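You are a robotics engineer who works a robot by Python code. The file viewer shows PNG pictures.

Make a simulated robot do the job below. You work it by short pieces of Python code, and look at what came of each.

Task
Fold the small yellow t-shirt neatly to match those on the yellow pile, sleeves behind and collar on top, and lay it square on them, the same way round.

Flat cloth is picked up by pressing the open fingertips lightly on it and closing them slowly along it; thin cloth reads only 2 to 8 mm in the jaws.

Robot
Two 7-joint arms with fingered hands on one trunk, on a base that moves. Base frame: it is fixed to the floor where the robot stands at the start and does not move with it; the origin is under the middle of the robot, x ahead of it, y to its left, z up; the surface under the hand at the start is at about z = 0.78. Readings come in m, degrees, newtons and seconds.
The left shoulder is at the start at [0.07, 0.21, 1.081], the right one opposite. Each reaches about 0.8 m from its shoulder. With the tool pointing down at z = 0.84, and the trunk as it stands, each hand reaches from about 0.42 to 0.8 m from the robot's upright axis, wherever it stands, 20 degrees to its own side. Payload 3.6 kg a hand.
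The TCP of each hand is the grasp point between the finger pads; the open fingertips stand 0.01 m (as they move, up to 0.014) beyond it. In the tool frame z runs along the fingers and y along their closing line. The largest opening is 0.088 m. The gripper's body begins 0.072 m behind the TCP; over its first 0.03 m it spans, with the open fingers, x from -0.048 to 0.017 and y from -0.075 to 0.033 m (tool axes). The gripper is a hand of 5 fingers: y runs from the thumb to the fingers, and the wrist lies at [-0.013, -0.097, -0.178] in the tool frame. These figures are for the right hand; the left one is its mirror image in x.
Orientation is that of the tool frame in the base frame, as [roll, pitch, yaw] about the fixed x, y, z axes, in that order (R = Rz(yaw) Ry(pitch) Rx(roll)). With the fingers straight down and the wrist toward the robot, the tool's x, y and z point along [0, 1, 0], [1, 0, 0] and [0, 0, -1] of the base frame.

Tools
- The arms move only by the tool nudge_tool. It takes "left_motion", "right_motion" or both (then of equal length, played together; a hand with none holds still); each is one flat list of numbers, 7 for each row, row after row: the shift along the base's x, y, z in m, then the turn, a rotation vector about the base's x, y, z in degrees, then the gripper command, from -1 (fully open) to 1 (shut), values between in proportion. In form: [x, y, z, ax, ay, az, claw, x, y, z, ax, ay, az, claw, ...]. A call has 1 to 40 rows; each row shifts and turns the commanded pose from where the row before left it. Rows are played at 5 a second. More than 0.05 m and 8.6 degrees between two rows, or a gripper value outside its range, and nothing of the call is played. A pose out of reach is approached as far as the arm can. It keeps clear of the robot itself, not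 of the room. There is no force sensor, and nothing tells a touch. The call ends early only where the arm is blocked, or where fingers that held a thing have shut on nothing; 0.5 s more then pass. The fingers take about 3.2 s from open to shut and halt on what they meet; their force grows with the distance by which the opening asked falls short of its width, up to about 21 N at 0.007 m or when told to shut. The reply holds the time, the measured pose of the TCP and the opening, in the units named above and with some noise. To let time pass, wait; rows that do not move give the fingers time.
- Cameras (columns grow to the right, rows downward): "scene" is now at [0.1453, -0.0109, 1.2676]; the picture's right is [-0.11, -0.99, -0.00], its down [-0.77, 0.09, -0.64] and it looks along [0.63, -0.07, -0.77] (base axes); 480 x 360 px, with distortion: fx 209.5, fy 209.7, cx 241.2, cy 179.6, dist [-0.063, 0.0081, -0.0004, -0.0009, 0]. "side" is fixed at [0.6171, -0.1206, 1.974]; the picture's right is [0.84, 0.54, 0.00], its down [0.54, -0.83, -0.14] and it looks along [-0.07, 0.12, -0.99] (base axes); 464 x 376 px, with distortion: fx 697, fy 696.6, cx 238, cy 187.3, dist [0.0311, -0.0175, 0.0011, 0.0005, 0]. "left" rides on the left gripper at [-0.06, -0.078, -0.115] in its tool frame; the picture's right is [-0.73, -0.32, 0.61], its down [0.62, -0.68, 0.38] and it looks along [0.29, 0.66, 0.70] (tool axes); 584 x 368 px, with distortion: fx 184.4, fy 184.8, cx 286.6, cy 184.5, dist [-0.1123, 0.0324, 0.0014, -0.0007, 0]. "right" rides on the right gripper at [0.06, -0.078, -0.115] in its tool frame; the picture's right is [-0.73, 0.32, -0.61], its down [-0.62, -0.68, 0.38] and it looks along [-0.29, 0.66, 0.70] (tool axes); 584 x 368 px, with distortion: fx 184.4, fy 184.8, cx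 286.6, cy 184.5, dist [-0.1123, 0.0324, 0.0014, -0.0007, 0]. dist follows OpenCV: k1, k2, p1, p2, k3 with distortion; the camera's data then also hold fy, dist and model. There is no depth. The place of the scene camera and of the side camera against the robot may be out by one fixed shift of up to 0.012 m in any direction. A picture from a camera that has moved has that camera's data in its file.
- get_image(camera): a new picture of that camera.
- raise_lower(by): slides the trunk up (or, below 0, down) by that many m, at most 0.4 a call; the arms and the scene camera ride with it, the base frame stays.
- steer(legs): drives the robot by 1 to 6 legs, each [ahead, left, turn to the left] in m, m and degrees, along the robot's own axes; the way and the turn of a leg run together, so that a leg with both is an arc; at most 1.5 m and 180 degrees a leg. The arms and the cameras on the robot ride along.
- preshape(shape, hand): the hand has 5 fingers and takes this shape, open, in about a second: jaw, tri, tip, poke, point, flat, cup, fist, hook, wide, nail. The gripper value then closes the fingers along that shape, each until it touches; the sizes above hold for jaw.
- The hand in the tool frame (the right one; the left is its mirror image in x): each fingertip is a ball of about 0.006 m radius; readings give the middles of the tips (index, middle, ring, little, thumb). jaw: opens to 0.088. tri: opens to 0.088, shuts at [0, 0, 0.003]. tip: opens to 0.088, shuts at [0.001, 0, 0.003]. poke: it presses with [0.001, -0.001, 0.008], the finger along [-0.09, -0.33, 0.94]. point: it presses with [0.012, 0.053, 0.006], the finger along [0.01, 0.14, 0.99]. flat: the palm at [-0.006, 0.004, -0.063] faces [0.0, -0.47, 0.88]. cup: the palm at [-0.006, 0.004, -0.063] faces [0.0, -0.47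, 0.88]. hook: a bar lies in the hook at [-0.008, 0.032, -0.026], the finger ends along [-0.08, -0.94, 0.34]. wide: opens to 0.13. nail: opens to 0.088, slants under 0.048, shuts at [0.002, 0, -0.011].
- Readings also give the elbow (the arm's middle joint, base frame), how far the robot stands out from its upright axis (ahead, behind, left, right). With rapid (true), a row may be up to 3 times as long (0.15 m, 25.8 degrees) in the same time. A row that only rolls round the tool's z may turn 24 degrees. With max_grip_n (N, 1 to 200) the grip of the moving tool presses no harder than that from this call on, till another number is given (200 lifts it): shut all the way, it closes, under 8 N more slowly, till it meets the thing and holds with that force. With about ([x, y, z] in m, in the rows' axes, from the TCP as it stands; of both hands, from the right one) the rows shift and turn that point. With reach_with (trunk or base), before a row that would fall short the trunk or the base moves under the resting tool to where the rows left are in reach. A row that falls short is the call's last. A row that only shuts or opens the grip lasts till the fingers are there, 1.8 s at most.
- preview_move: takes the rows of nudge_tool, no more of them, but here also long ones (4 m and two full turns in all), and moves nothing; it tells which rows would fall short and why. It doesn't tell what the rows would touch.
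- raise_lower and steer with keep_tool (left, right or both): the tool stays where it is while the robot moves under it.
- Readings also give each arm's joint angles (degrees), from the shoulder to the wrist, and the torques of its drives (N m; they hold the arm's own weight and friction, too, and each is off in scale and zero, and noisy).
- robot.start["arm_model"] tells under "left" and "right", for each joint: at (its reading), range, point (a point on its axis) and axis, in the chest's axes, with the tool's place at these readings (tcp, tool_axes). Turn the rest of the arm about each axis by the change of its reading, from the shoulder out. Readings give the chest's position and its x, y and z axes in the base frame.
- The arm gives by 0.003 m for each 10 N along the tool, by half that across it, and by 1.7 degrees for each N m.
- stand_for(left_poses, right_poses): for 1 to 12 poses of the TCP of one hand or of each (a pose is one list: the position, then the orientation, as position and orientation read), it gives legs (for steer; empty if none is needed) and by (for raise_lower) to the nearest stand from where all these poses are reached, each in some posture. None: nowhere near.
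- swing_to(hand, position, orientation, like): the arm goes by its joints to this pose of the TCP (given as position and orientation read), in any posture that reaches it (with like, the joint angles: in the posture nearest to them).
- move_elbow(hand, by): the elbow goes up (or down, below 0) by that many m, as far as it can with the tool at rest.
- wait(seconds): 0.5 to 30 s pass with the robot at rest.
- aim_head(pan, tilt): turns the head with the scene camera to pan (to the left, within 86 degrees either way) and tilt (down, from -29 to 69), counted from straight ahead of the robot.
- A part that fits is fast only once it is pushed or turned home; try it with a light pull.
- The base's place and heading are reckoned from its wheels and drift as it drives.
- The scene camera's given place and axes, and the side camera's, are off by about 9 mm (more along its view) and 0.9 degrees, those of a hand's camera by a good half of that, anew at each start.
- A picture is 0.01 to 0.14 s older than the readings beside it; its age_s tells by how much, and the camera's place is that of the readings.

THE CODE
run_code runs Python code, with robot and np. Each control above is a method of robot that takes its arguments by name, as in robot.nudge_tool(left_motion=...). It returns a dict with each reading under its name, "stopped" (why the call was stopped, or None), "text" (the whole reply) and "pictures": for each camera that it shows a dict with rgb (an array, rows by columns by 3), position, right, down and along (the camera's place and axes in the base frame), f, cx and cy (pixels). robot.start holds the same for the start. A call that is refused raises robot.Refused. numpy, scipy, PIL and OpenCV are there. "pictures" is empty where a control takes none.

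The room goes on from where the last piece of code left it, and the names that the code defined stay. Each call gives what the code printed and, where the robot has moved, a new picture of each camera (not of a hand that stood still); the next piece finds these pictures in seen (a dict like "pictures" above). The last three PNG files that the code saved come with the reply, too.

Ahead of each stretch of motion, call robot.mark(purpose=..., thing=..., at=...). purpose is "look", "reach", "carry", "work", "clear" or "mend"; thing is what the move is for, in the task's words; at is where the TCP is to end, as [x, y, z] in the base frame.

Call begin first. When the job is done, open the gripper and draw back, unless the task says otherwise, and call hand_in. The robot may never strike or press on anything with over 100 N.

Request:
begin()

```text
The code runs in /workdir/runs/start0.
time_s: 0.0
left_position: [0.5558, 0.1185, 1.1056]
left_orientation: [-179.9, -0.1, 90.0]
left_grip_width: 0.0877
left_shape: jaw
left_fingertips: [[-0.0043, 0.0489, 0.0021], [0.0088, 0.0503, 0.0033], [0.0229, 0.0504, 0.0], [0.0359, 0.0486, -0.0161], [-0.0007, -0.0503, 0.0009]]
left_joint angles: [137.9, 32.2, -117.6, 96.0, 97.4, -67.6, 60.1]
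left_joint torques: [8.64, -1.8, 7.61, -3.38, -0.18, 0.44, -0.05]
left_elbow: [0.263, 0.352, 1.274]
right_position: [0.4987, -0.2537, 1.0373]
right_orientation: [-180.0, 0.0, 89.9]
right_grip_width: 0.0877
right_shape: jaw
right_fingertips: [[0.0046, 0.0493, 0.0025], [-0.0086, 0.0495, 0.0032], [-0.0231, 0.0503, 0.0004], [-0.0367, 0.0485, -0.0156], [-0.0001, -0.0498, 0.0009]]
right_joint angles: [140.7, 61.6, -124.0, 117.6, 85.4, -67.6, 55.0]
right_joint torques: [8.18, -5.36, 6.19, -2.4, -0.37, 0.44, 0.23]
right_elbow: [0.189, -0.469, 1.2]
trunk travel left (down, up): [-0.616, 0.324]
robot x, y, heading: [-0.0007, 0.0031, -0.1]
stands out: [0.62, 0.27, 0.43, 0.54]
chest position: [0.0028, -0.0006, 1.0806]
chest axes: [[1.0, 0.0, -0.0026], [0.0, 1.0, 0.0006], [0.0026, -0.0006, 1.0]]
head pan, tilt: [-6.3, 50.3]
at 0 s; pictures: scene, right, left, side
```

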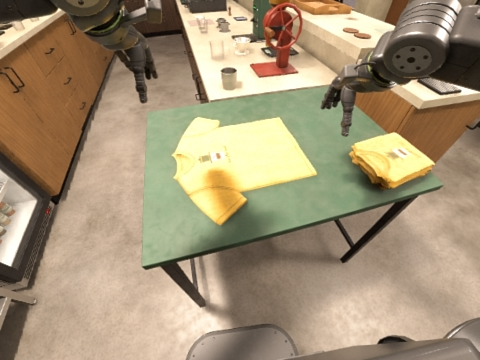

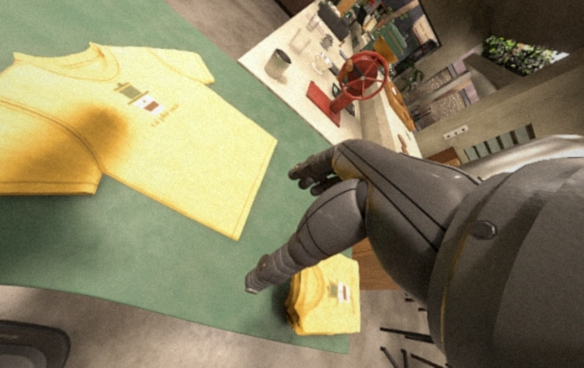

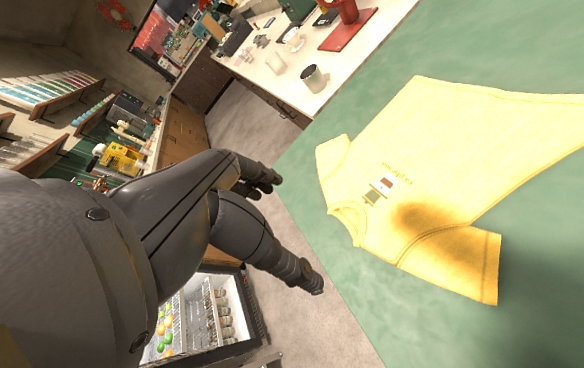

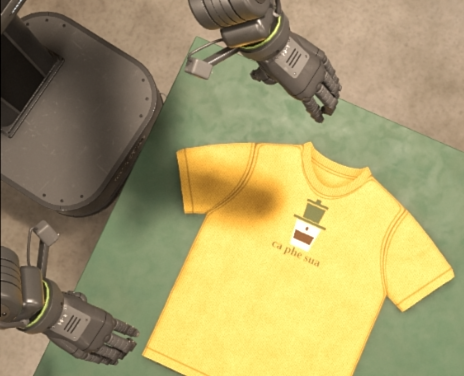

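```python
import cv2, numpy as np
from PIL import Image
P=robot.start['pictures']
for k,v in P.items():
    print(k,{a:(np.round(b,4).tolist() if a not in('rgb','model') else (b.shape if a=='rgb' else b)) for a,b in v.items()})
print([k for k in robot.start.keys()])
def up(im,s,name,box=None):
    if box: im=im[box[1]:box[3],box[0]:box[2]]
    Image.fromarray(cv2.resize(np.ascontiguousarray(im),None,fx=s,fy=s,interpolation=cv2.INTER_CUBIC)).save(name)
up(P['scene']['rgb'],4,'a.png',(130,70,460,280))
up(P['side']['rgb'],3,'b.png')
up(P['right']['rgb'],8,'c.png',(260,230,390,355))
print(robot.start['arm_model'])
```

```text
scene {'position': [0.1453, -0.0109, 1.2676], 'right': [-0.1101, -0.9939, -0.0003], 'down': [-0.7666, 0.0851, -0.6364], 'along': [0.6326, -0.0699, -0.7713], 'f': 209.5, 'cx': 241.2, 'cy': 179.6, 'fy': 209.7, 'dist': [-0.063, 0.0081, -0.0004, -0.0009, 0.0], 'model': 'radial', 'age_s': 0.024, 'rgb': (360, 480, 3)}
right {'position': [0.4197, -0.1941, 1.1527], 'right': [0.3211, -0.7268, 0.6071], 'down': [-0.6817, -0.6223, -0.3846], 'along': [0.6574, -0.2905, -0.6953], 'f': 184.4, 'cx': 286.6, 'cy': 184.5, 'fy': 184.8, 'dist': [-0.1123, 0.0324, 0.0014, -0.0007, 0.0], 'model': 'radial', 'age_s': 0.037, 'rgb': (368, 584, 3)}
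left {'position': [0.4778, 0.0592, 1.2198], 'right': [-0.323, -0.7247, -0.6086], 'down': [-0.6803, 0.6249, -0.3832], 'along': [0.658, 0.2903, -0.6949], 'f': 184.4, 'cx': 286.6, 'cy': 184.5, 'fy': 184.8, 'dist': [-0.1123, 0.0324, 0.0014, -0.0007, 0.0], 'model': 'radial', 'age_s': 0.05, 'rgb': (368, 584, 3)}
side {'position': [0.6171, -0.1206, 1.974], 'right': [0.8409, 0.5412, 0.0], 'down': [0.5362, -0.833, -0.1368], 'along': [-0.074, 0.115, -0.9906], 'f': 697.0, 'cx': 238.0, 'cy': 187.3, 'fy': 696.6, 'dist': [0.0311, -0.0175, 0.0011, 0.0005, 0.0], 'model': 'radial', 'age_s': 0.095, 'rgb': (376, 464, 3)}
['stopped', 'text', 'time_s', 'left_position', 'left_orientation', 'left_grip_width', 'left_shape', 'left_fingertips', 'left_joint angles', 'left_joint torques', 'left_elbow', 'right_position', 'right_orientation', 'right_grip_width', 'right_shape', 'right_fingertips', 'right_joint angles', 'right_joint torques', 'right_elbow', 'trunk travel left (down, up)', 'robot x, y, heading', 'stands out', 'chest position', 'chest axes', 'head pan, tilt', 'pictures', 'arm_model']
{'left': {'at': [137.87, 32.2, -117.63, 96.03, 97.38, -67.56, 60.1], 'range': [[-66.0, 170.0], [-23.0, 147.0], [-147.0, 147.0], [2.0, 144.0], [-164.0, 164.0], [-81.0, 81.0], [-172.0, 172.0]], 'point': [[0.0672, 0.143, 0.0002], [0.0672, 0.2109, 0.0002], [0.1193, 0.26, 0.0581], [0.26, 0.3527, 0.1943], [0.3341, 0.2911, 0.2103], [0.4524, 0.1324, 0.2053], [0.4857, 0.1324, 0.1615]], 'axis': [[0.0, -1.0, 0.0006], [-0.7434, 0.0004, 0.6689], [-0.566, -0.5332, -0.6287], [0.4933, 0.392, -0.7765], [-0.5974, 0.8015, 0.0251], [-0.6904, -0.4982, -0.5246], [-0.6051, 0.0003, 0.7961]], 'slides': [False, False, False, False, False, False, False], 'tcp': [0.5501, 0.1198, 0.0279], 'tool_axes': [[0.0004, 1.0, 0.0], [1.0, -0.0004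, 0.0042], [0.0042, 0.0, -1.0]]}, 'right': {'at': [140.65, 61.56, -124.0, 117.55, 85.4, -67.57, 55.01], 'range': [[-66.0, 170.0], [-23.0, 147.0], [-147.0, 147.0], [2.0, 144.0], [-164.0, 164.0], [-81.0, 81.0], [-172.0, 172.0]], 'point': [[0.0672, -0.1417, 0.0004], [0.0672, -0.2097, 0.0004], [0.0949, -0.2906, 0.0344], [0.1855, -0.4679, 0.1199], [0.2662, -0.4147, 0.1339], [0.3957, -0.2649, 0.1371], [0.429, -0.2649, 0.0933]], 'axis': [[0.0, -1.0, 0.0006], [0.7749, -0.0004, -0.632], [0.3009, -0.8791, 0.3695], [-0.3317, 0.2668, 0.9049], [0.6535, 0.7567, 0.0164], [0.6516, -0.5735, 0.4965], [0.6053, -0.0013, -0.796]], 'slides': [False, False, False, False, False, False, False], 'tcp': [0.4933, -0.2525, -0.0403], 'tool_axes': [[0.0009, 1.0, -0.001], [1.0, -0.0009, 0.0044], [0.0044, -0.001, -1.0]]}}
at 0 s; pictures: a.png, b.png, c.png
```

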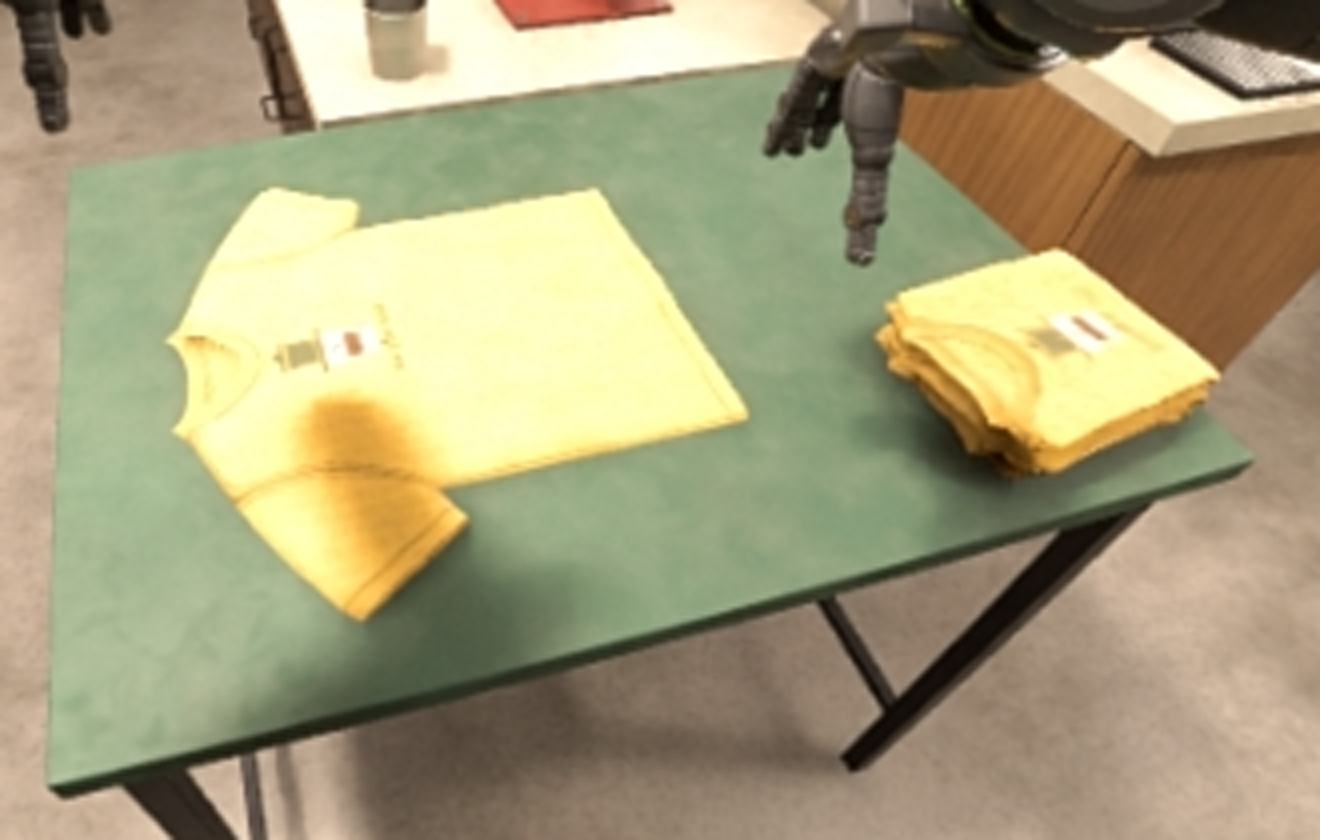

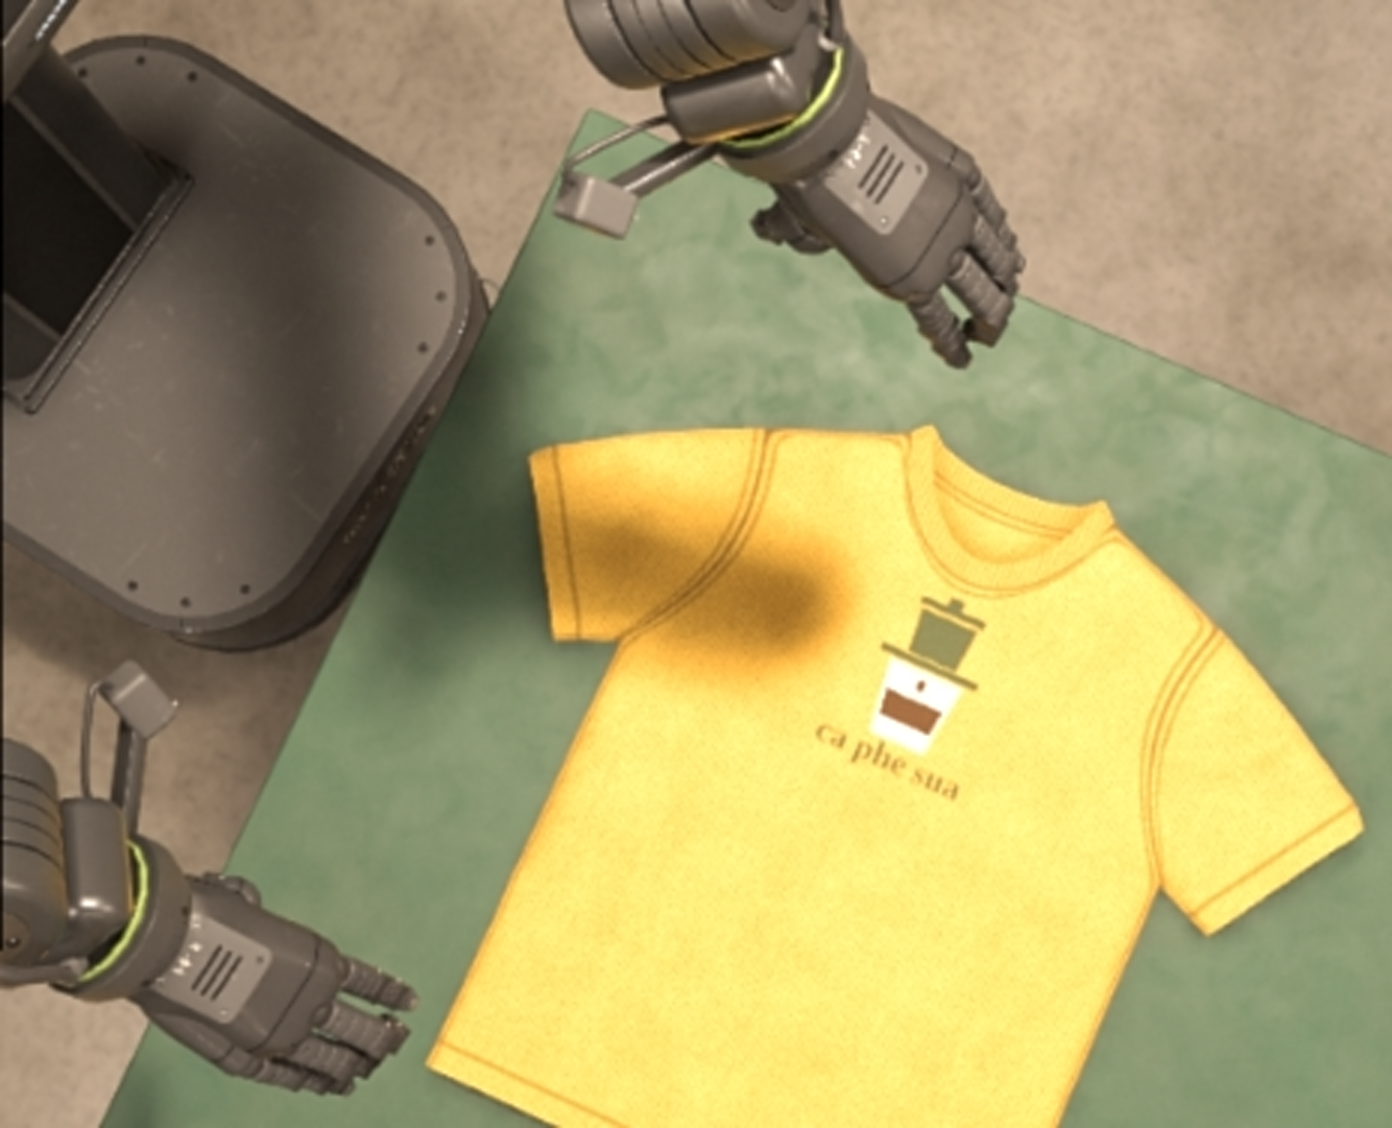

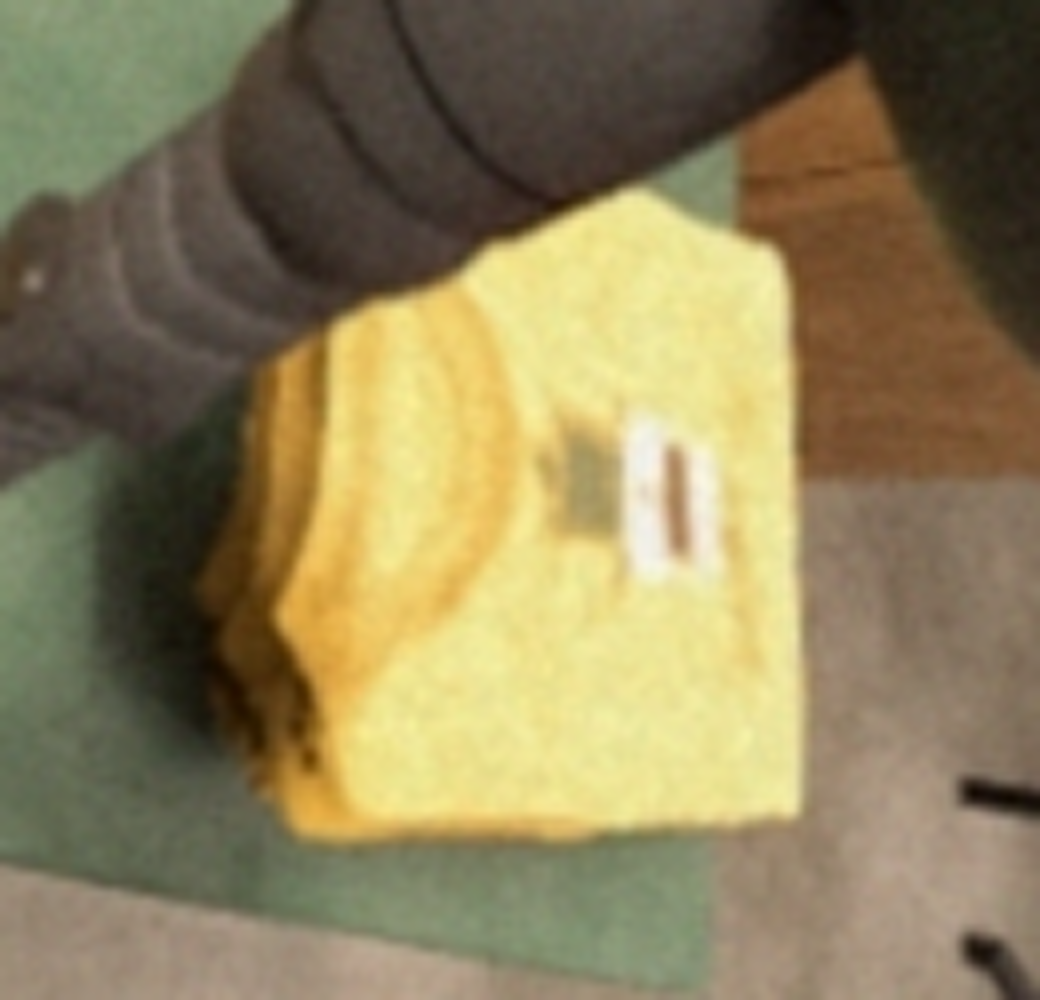

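```python
def K(c): return np.array([[c['f'],0,c['cx']],[0,c.get('fy',c['f']),c['cy']],[0,0,1.]])
def Rm(c): return np.array([c['right'],c['down'],c['along']],float)
def ray(c,uv):
    n=cv2.undistortPointsIter(np.array(uv,float).reshape(-1,1,2),K(c),np.array(c['dist'],float),None,None,(3,100,1e-9)).reshape(-1,2)
    d=np.c_[n,np.ones(len(n))]@Rm(c)
    return d/np.linalg.norm(d,axis=1,keepdims=True)
def bp(c,uv,z=0.78):
    d=ray(c,uv);o=np.array(c['position'])
    return o+d*((z-o[2])/d[:,2])[:,None]
def proj(c,X):
    X=np.array(X,float).reshape(-1,3)
    q=(X-np.array(c['position']))@Rm(c).T
    zz=np.maximum(q[:,2],1e-3)
    x=q[:,0]/zz;y=q[:,1]/zz
    k1,k2,p1,p2,k3=c['dist'];r2=x*x+y*y
    f=1+k1*r2+k2*r2*r2+k3*r2**3
    xd=x*f+2*p1*x*y+p2*(r2+2*x*x);yd=y*f+p1*(r2+2*y*y)+2*p2*x*y
    uv=np.c_[c['f']*xd+c['cx'],c.get('fy',c['f'])*yd+c['cy']]
    uv[(q[:,2]<0.01)|(r2>5)]=-1000
    return uv
def tri(cs,uvs):
    A=np.zeros((3,3));b=np.zeros(3)
    for c,uv in zip(cs,uvs):
        d=ray(c,[uv])[0];M=np.eye(3)-np.outer(d,d);A+=M;b+=M@np.array(c['position'])
    X=np.linalg.solve(A,b)
    return X,[np.round(proj(c,X)[0]-uv,1) for c,uv in zip(cs,uvs)]
def ortho(c,z=0.78,xr=(0.2,1.05),yr=(-0.8,0.35),res=0.001,grid=0.05,name=None):
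    xs=np.arange(xr[1],xr[0],-res);ys=np.arange(yr[1],yr[0],-res)
    Xg,Yg=np.meshgrid(xs,ys,indexing='ij')
    uv=proj(c,np.c_[Xg.ravel(),Yg.ravel(),np.full(Xg.size,z)]).astype(np.float32)
    im=cv2.remap(np.ascontiguousarray(c['rgb']),uv[:,0].reshape(Xg.shape),uv[:,1].reshape(Xg.shape),cv2.INTER_CUBIC)
    if grid:
        ov=im.copy()
        for x in np.arange(np.ceil(xr[0]/grid)*grid,xr[1],grid):
            r=int(round((xr[1]-x)/res));cv2.line(ov,(0,r),(im.shape[1],r),(0,0,255),1);cv2.putText(im,'%.2f'%x,(2,r-2),0,0.4,(255,255,255),1);cv2.putText(ov,'%.2f'%x,(2,r-2),0,0.4,(255,255,255),1)
        for y in np.arange(np.ceil(yr[0]/grid)*grid,yr[1],grid):
            r=int(round((yr[1]-y)/res));cv2.line(ov,(r,0),(r,im.shape[0]),(0,0,255),1);cv2.putText(im,'%.2f'%y,(r+2,12),0,0.4,(255,255,255),1);cv2.putText(ov,'%.2f'%y,(r+2,12),0,0.4,(255,255,255),1)
        im=cv2.addWeighted(im,0.7,ov,0.3,0)
    if name: Image.fromarray(im).save(name)
    return im
ortho(P['scene'],name='a.png');ortho(P['side'],name='b.png');ortho(P['right'],name='c.png')
```

```text
at 0 s; pictures: a.png, b.png, c.png
```

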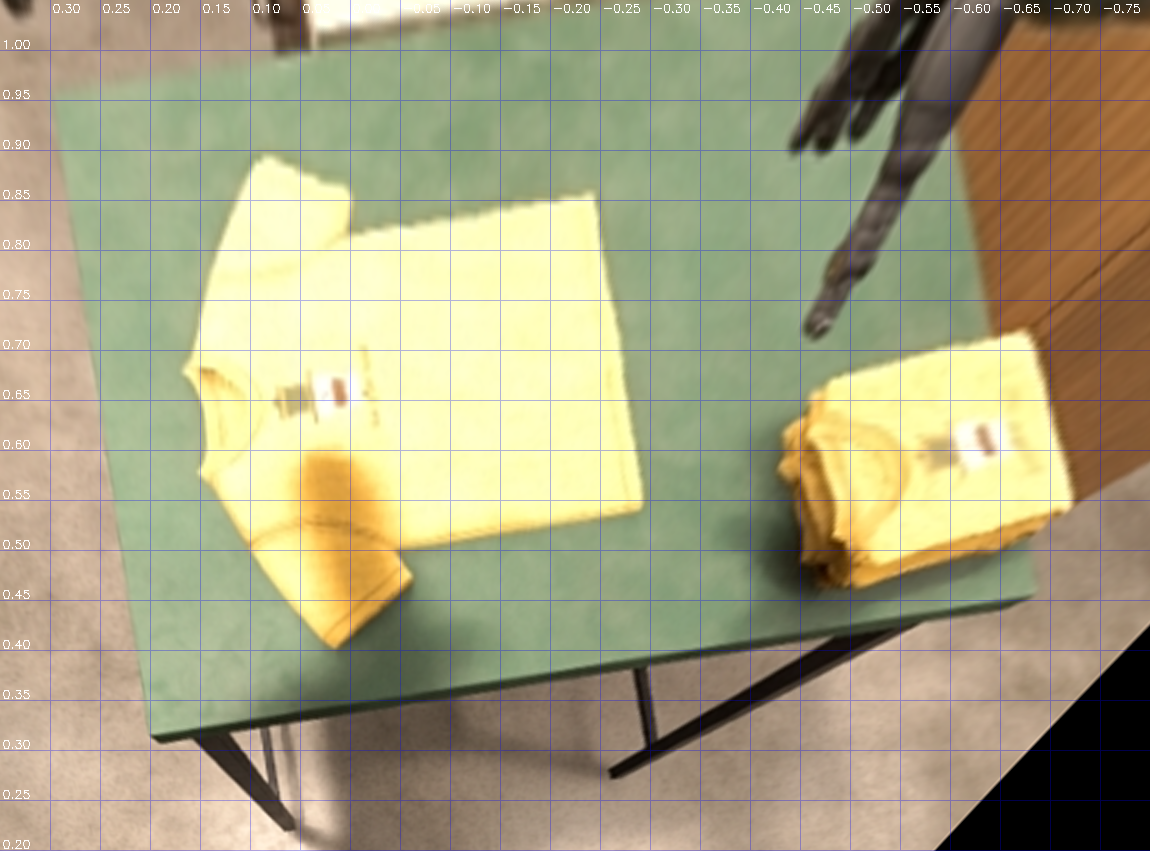

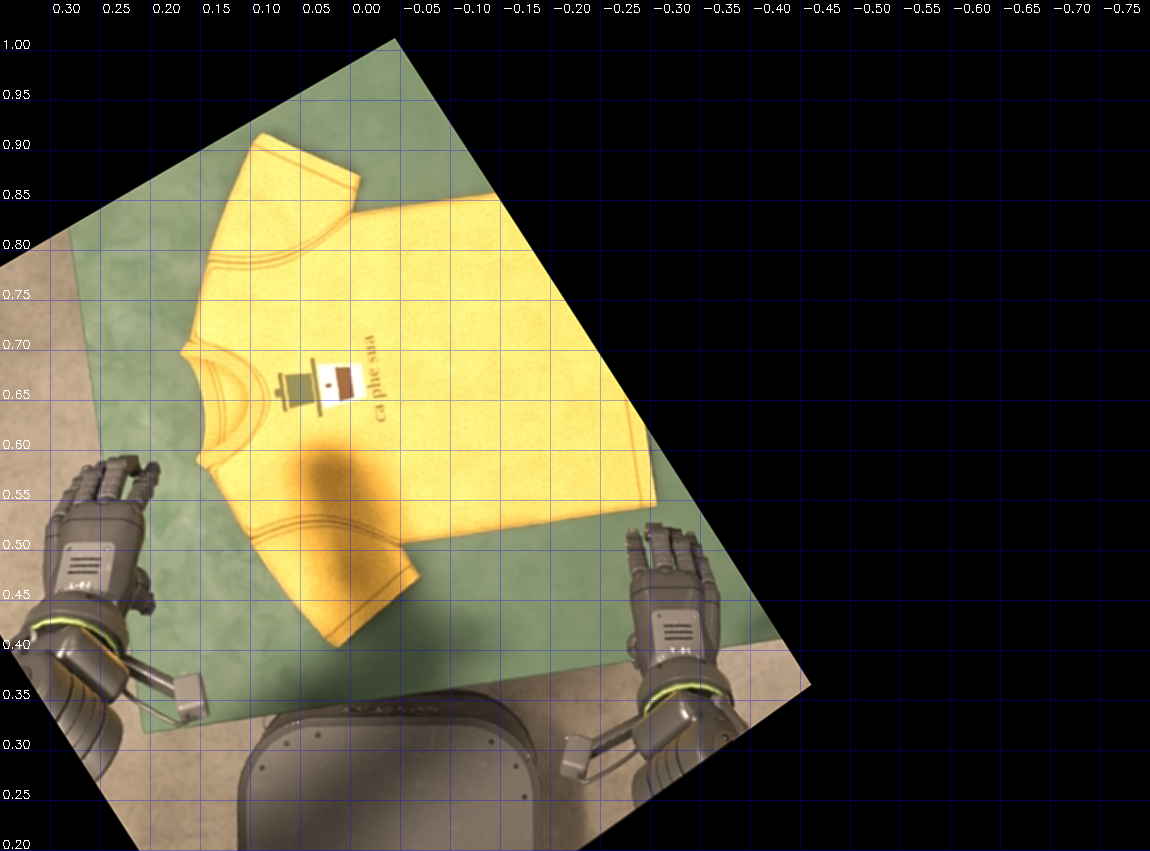

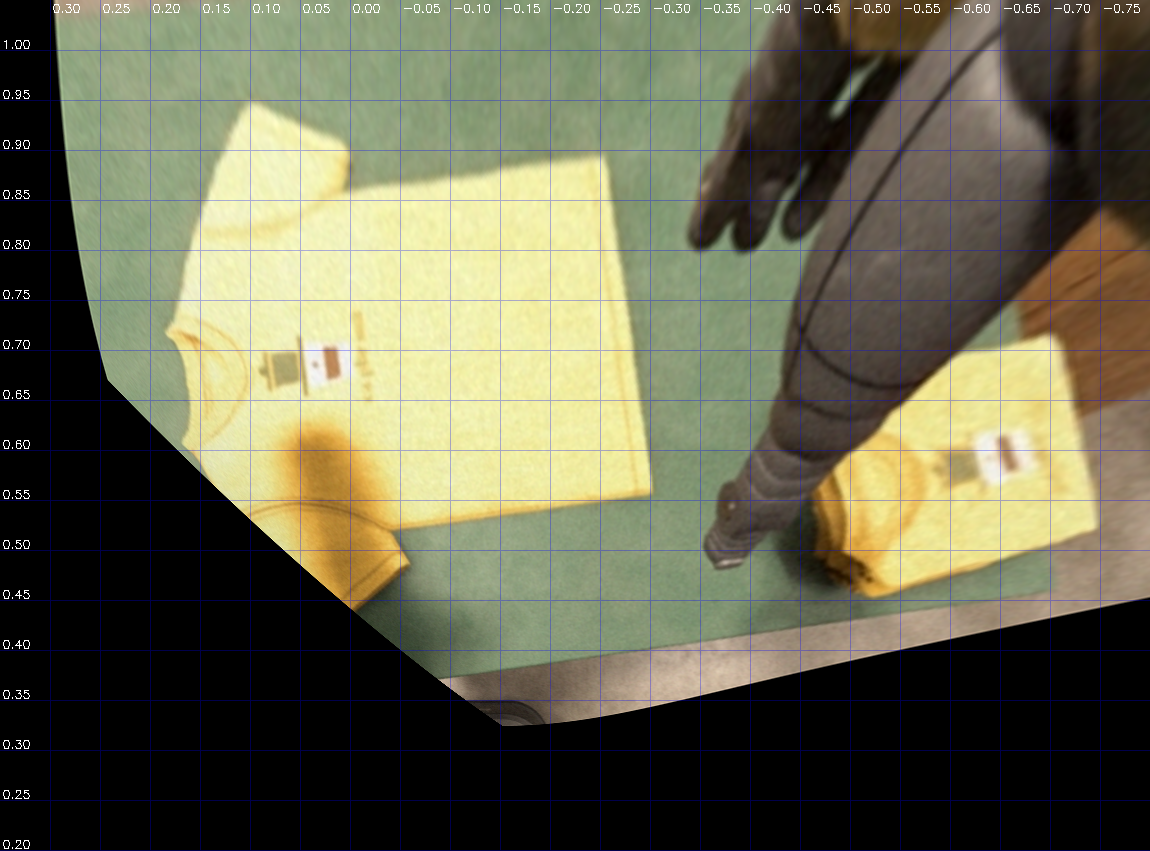

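```python
def grab(cam,n=6):
    ims=[];c=None
    for i in range(n):
        r=robot.get_image(camera=cam);c=dict(r['pictures'][cam]);ims.append(c['rgb'].astype(np.float32))
    c['rgb']=np.clip(np.mean(ims,0)+0.5,0,255).astype(np.uint8)
    return c
S0={k:grab(k,8) for k in ['scene','side','left','right']}
for k,v in S0.items(): print(k,v['position'],v['along'],v.keys())
def zoom(c,box,s,name,step=10,gamma=1.0,pts=None):
    im=c['rgb'][box[1]:box[3],box[0]:box[2]]
    if gamma!=1: im=(255*(im/255.)**gamma).astype(np.uint8)
    im=cv2.resize(np.ascontiguousarray(im),None,fx=s,fy=s,interpolation=cv2.INTER_CUBIC)
    for u in range((box[0]//step+1)*step,box[2],step):
        x=int((u-box[0]+0.5)*s);cv2.line(im,(x,0),(x,6),(0,255,255),1);cv2.putText(im,str(u),(x-10,17),0,0.35,(0,255,255),1)
    for v in range((box[1]//step+1)*step,box[3],step):
        y=int((v-box[1]+0.5)*s);cv2.line(im,(0,y),(6,y),(0,255,255),1);cv2.putText(im,str(v),(8,y+4),0,0.35,(0,255,255),1)
    if pts is not None:
        for p in pts: cv2.drawMarker(im,(int((p[0]-box[0]+0.5)*s),int((p[1]-box[1]+0.5)*s)),(255,0,0),cv2.MARKER_CROSS,9,1)
    if name: Image.fromarray(im).save(name)
    return im
zoom(S0['scene'],(330,115,450,205),10,'a.png',gamma=2)
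zoom(S0['left'],(290,55,584,320),4,'b.png',gamma=2)
zoom(S0['right'],(0,20,380,368),3,'c.png',gamma=2)
```

```text
scene [ 0.1453 -0.0109  1.2676] [ 0.6326 -0.0699 -0.7713] dict_keys(['position', 'right', 'down', 'along', 'f', 'cx', 'cy', 'fy', 'dist', 'model', 'age_s', 'rgb'])
side [ 0.6171 -0.1206  1.974 ] [-0.074   0.115  -0.9906] dict_keys(['position', 'right', 'down', 'along', 'f', 'cx', 'cy', 'fy', 'dist', 'model', 'age_s', 'rgb'])
left [0.4778 0.0592 1.2198] [ 0.658   0.2903 -0.6949] dict_keys(['position', 'right', 'down', 'along', 'f', 'cx', 'cy', 'fy', 'dist', 'model', 'age_s', 'rgb'])
right [ 0.4197 -0.1941  1.1527] [ 0.6574 -0.2905 -0.6953] dict_keys(['position', 'right', 'down', 'along', 'f', 'cx', 'cy', 'fy', 'dist', 'model', 'age_s', 'rgb'])
at 0 s; pictures: a.png, b.png, c.png
```

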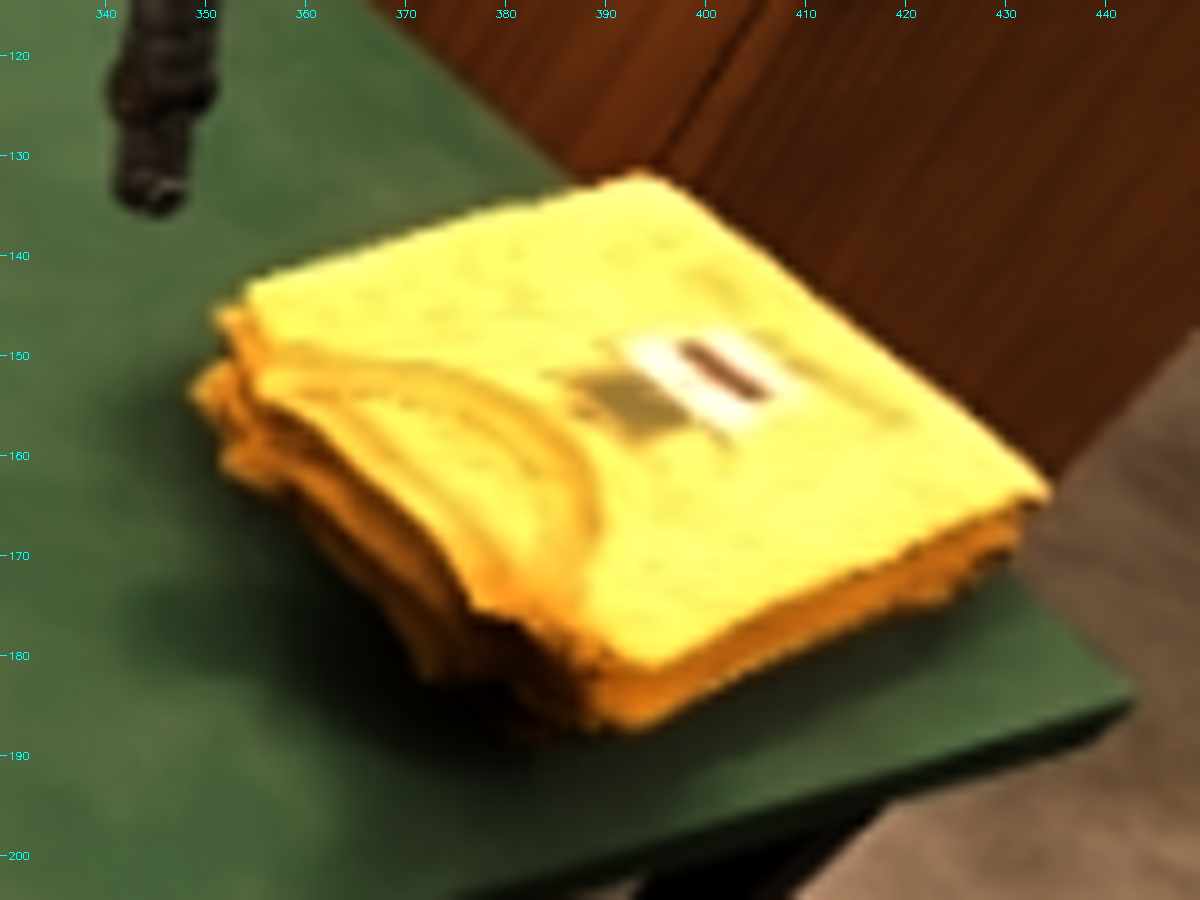

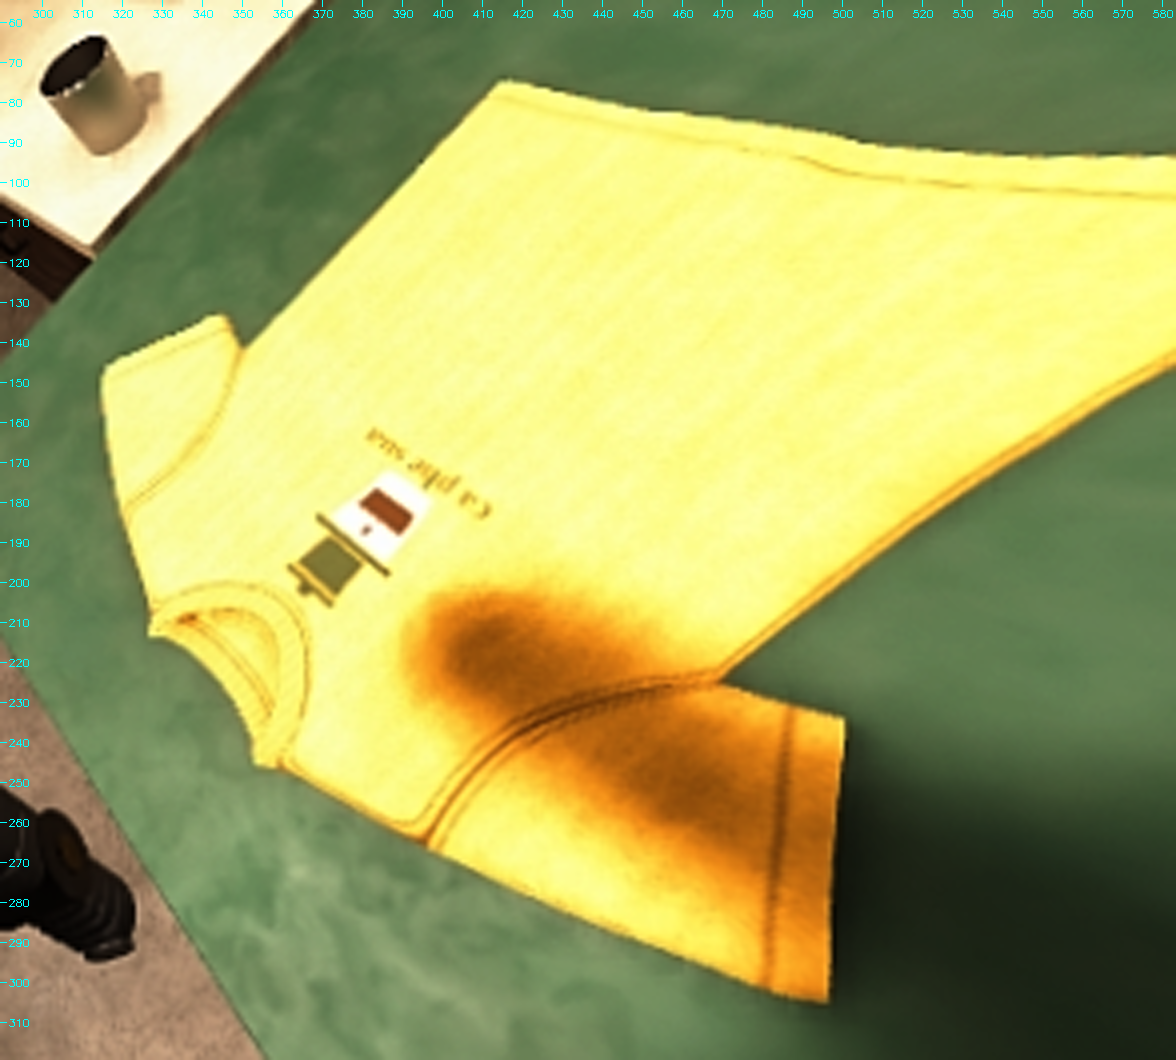

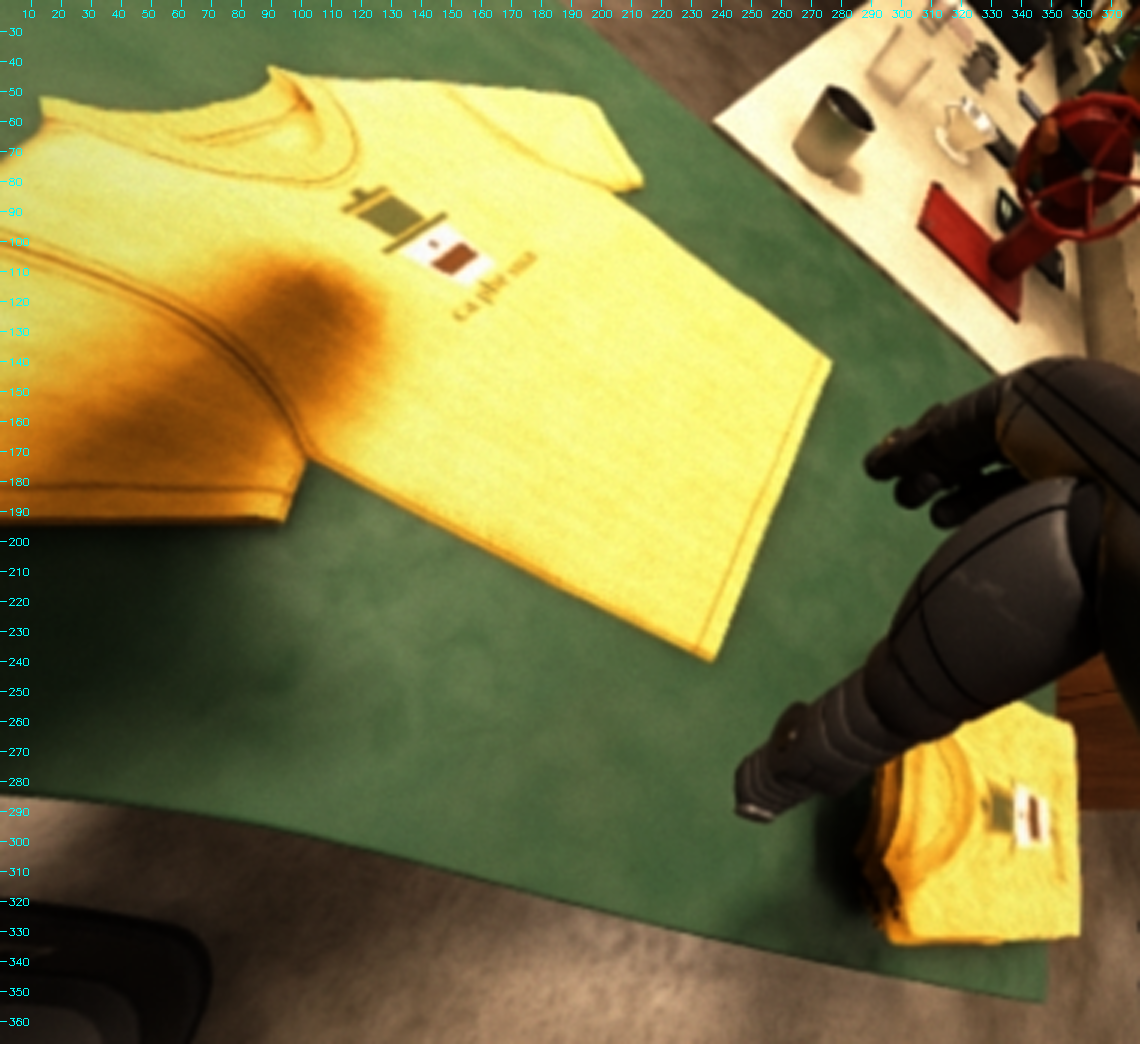

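```python
zoom(S0['scene'],(130,90,330,280),6,'a.png',gamma=2.5)
zoom(S0['side'],(130,20,464,376),3,'b.png',gamma=1.5)
zoom(S0['right'],(270,240,375,365),9,'c.png',gamma=1.5)
```

```text
at 0 s; pictures: a.png, b.png, c.png
```

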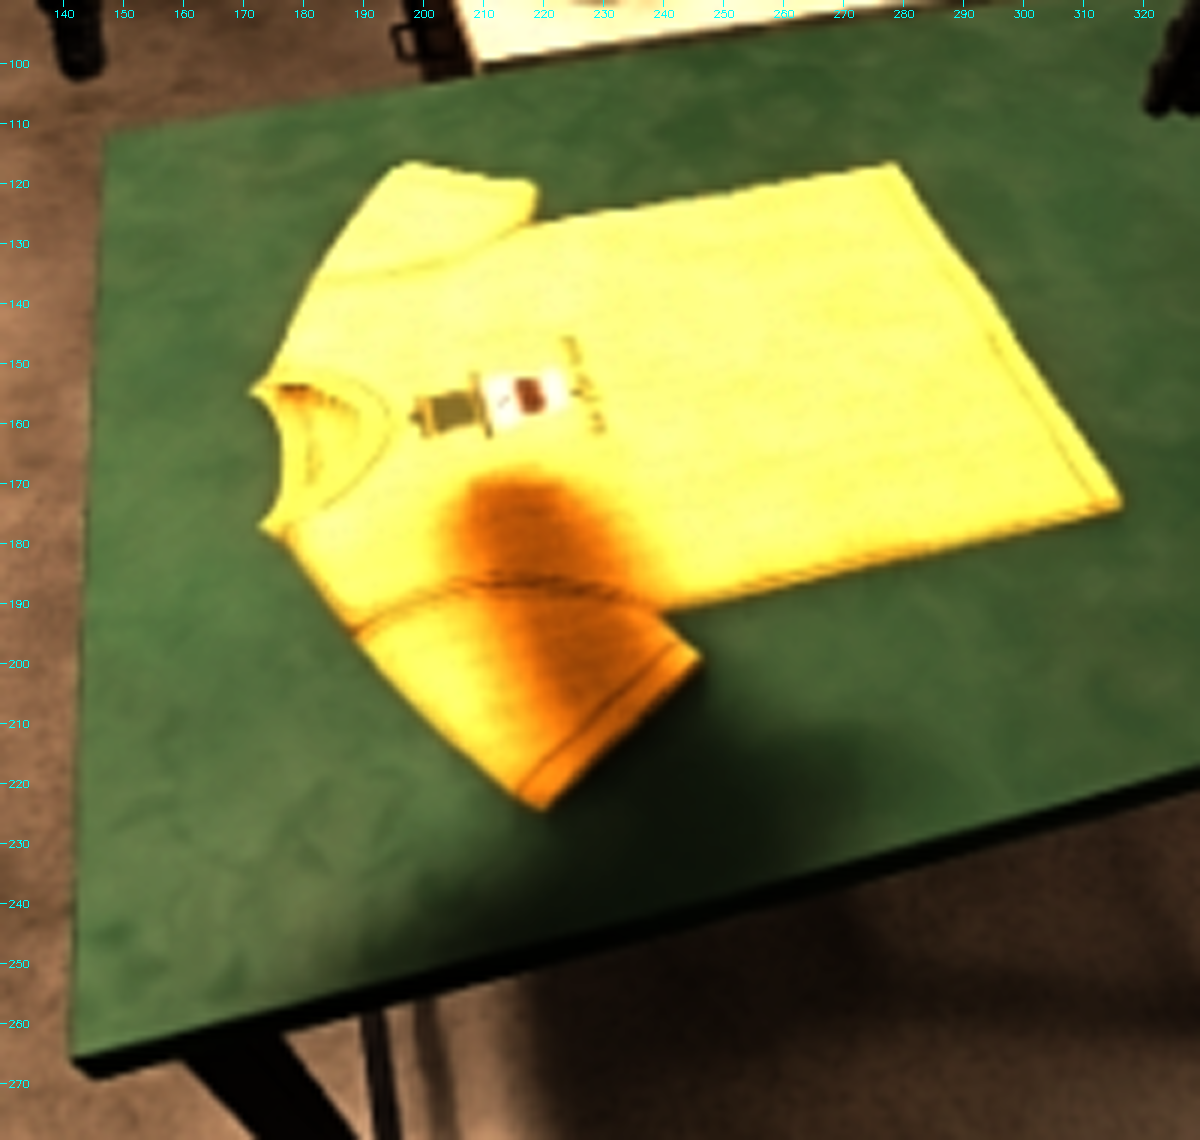

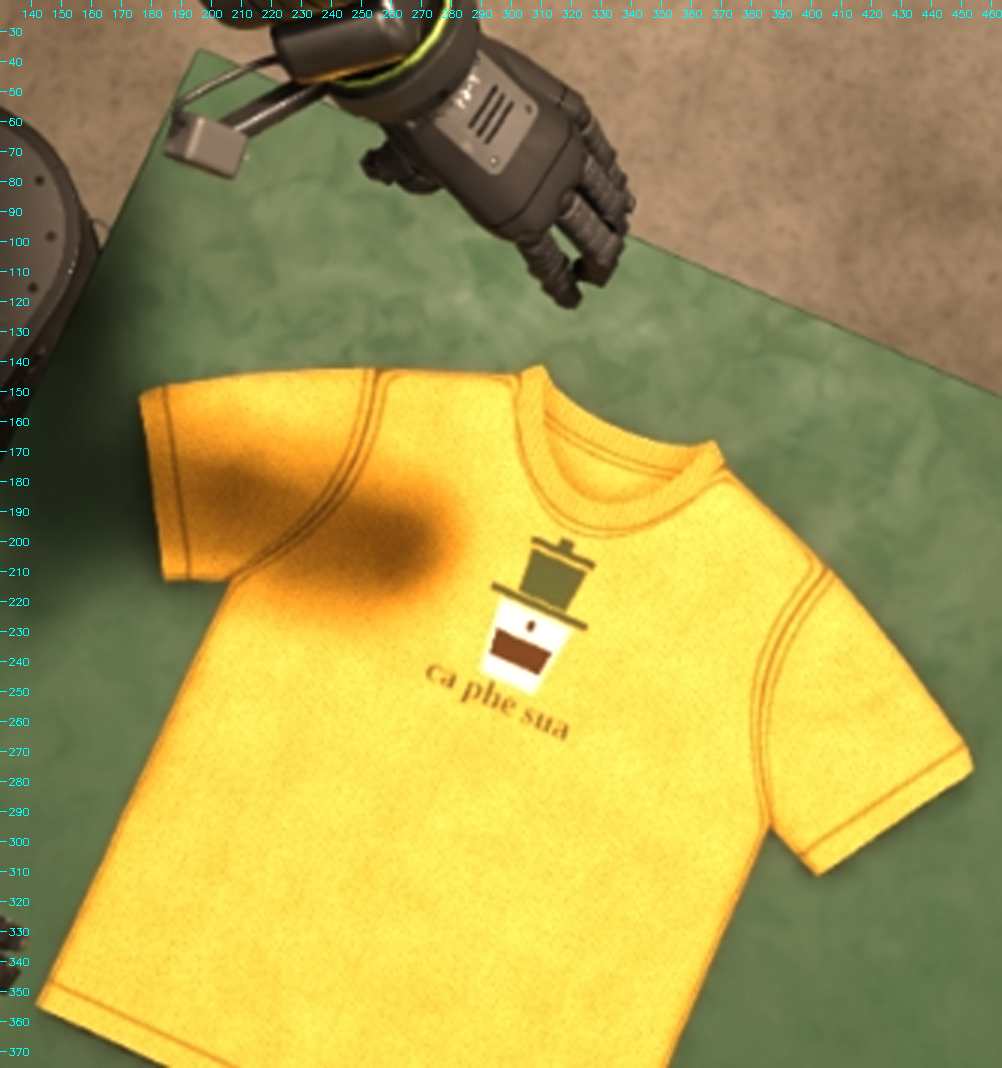

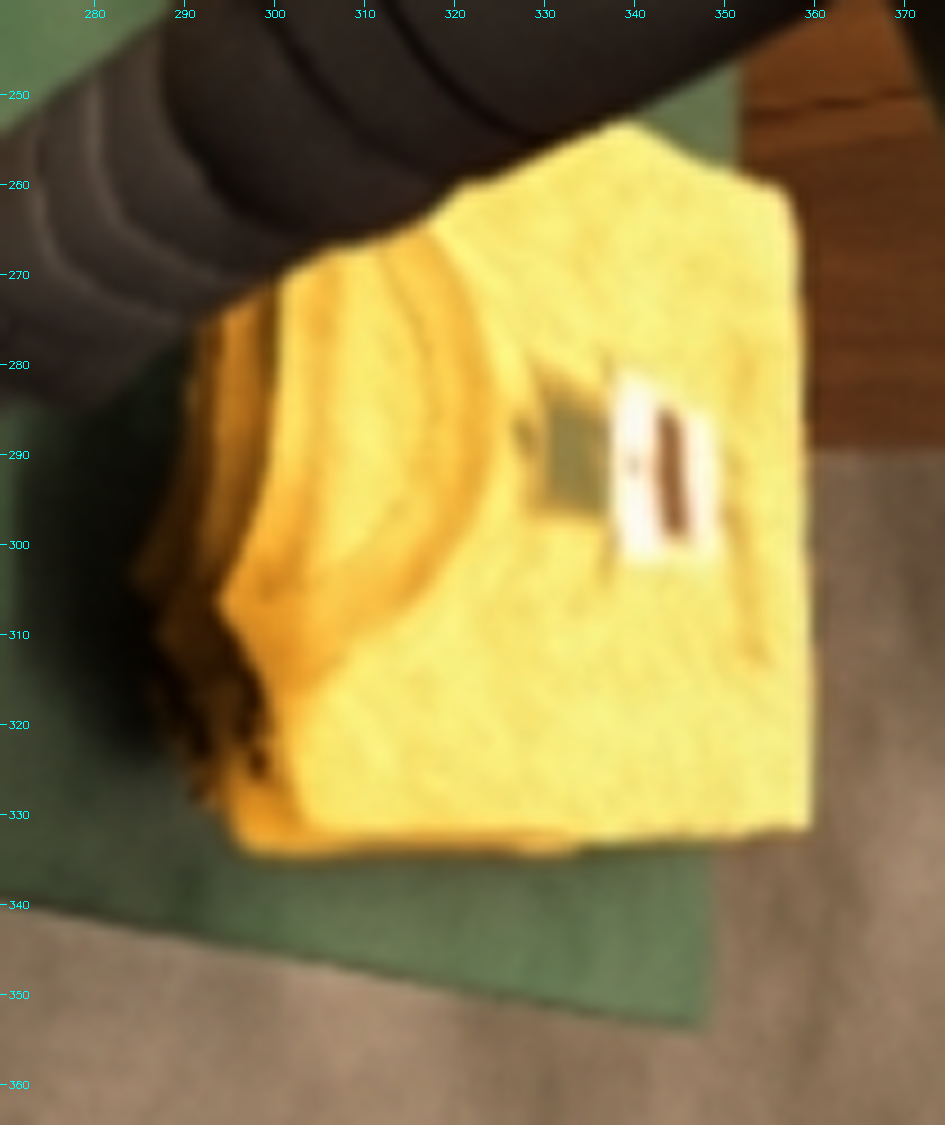

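```python
from scipy.optimize import least_squares
from scipy.spatial.transform import Rotation as Rot
def zp(box,s,d): return {k:(box[0]+v[0]/s-0.5,box[1]+v[1]/s-0.5) for k,v in d.items()}
obs={}
obs['scene']={**zp((130,90),6,dict(fst=(408,161),fsl=(538,184),fa=(533,224),fh=(895,161),nh=(1123,506),na=(662,612),nsl=(703,657),nst=(543,811),nc=(258,526),fc=(248,391),br=(530,396),gr=(451,411),nss=(353,634),TNL=(70,1058),TFL=(105,133))),
 **zp((330,115),10,dict(TNR=(1137,695),Pbr=(724,371),Pgr=(632,402),Pbn=(1052,492),Pbf=(645,170),Pnc=(472,606),Ptn=(648,667)))}
obs['side']=zp((130,20),3,dict(fst=(974,768),fsl=(818,877),fa=(770,824),nh=(36,1005),na=(230,582),nsl=(163,581),nst=(139,397),nc=(542,365),fc=(715,441),br=(520,652),gr=(553,580),nss=(377,368),TNL=(199,48)))
obs['left']=zp((290,55),4,dict(fst=(104,368),fsl=(224,314),fa=(244,348),fh=(504,79),na=(722,680),nsl=(846,718),nst=(829,1002),nc=(255,765),fc=(149,635),br=(386,511),gr=(330,566),nss=(427,846)))
obs['right']={**zp((0,20),3,dict(fst=(594,99),fsl=(644,184),fa=(617,193),fh=(833,363),nh=(713,662),na=(307,459),nsl=(284,523),nc=(40,97),fc=(270,66),br=(455,259),gr=(390,215),TNR=(1046,1002))),
 **zp((270,240),9,dict(Pbr=(671,474),Pgr=(575,455),Pbn=(812,828),Pbf=(790,190),Pnc=(217,600),Ptn=(305,826)))}
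def tipsW(r,h):
    R=Rot.from_euler('xyz',r[h+'_orientation'],degrees=True)
    return np.array(r[h+'_position'])+R.apply(np.array(r[h+'_fingertips']))
TL=tipsW(robot.start,'left');TR=tipsW(robot.start,'right')
a=zoom(S0['scene'],(120,50,180,110),8,None,pts=proj(S0['scene'],TL))
b=zoom(S0['scene'],(305,80,365,140),8,None,pts=proj(S0['scene'],TR))
c=zoom(S0['side'],(290,70,350,130),8,None,pts=proj(S0['side'],TL))
d=zoom(S0['side'],(90,310,150,370),8,None,pts=proj(S0['side'],TR))
Image.fromarray(np.vstack([np.hstack([a,b]),np.hstack([c,d])])).save('a.png')
a=zoom(S0['left'],(230,150,340,310),5,None,pts=proj(S0['left'],TL))
b=zoom(S0['right'],(230,150,340,310),5,None,pts=proj(S0['right'],TR))
Image.fromarray(np.hstack([a,b])).save('b.png')
print(proj(S0['scene'],TL),proj(S0['scene'],TR),proj(S0['side'],TL),proj(S0['side'],TR),proj(S0['left'],TL),proj(S0['right'],TR))
```

```text
[[154.051932    61.44894898]
 [147.81014552  62.24693878]
 [140.2332002   61.02773466]
 [130.52373489  53.29645248]
 [141.8516609   83.74193488]] [[328.70364602  97.25586887]
 [334.19269265  97.2935335 ]
 [340.59112488  95.72054699]
 [349.31837611  89.08918819]
 [351.07455016 123.33907543]] [[329.39133323 122.21956197]
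 [335.59900928 114.59210458]
 [341.84038927 104.95139579]
 [347.96269898  92.48894391]
 [265.36473686  78.88271837]] [[141.13410066 337.91782694]
 [135.71141212 346.58988521]
 [129.68686433 356.66903719]
 [120.64741814 366.33974041]
 [ 76.93077465 299.70293427]] [[276.36811261 176.97002342]
 [267.53207105 184.83507039]
 [255.7367719  192.15898535]
 [235.39616244 195.70007084]
 [315.39643367 280.77258351]] [[296.36129872 176.5574254 ]
 [305.22059494 185.016524  ]
 [317.01595626 192.22217638]
 [337.40356724 196.13458199]
 [259.25763319 279.21732514]]
at 0 s; pictures: a.png, b.png
```

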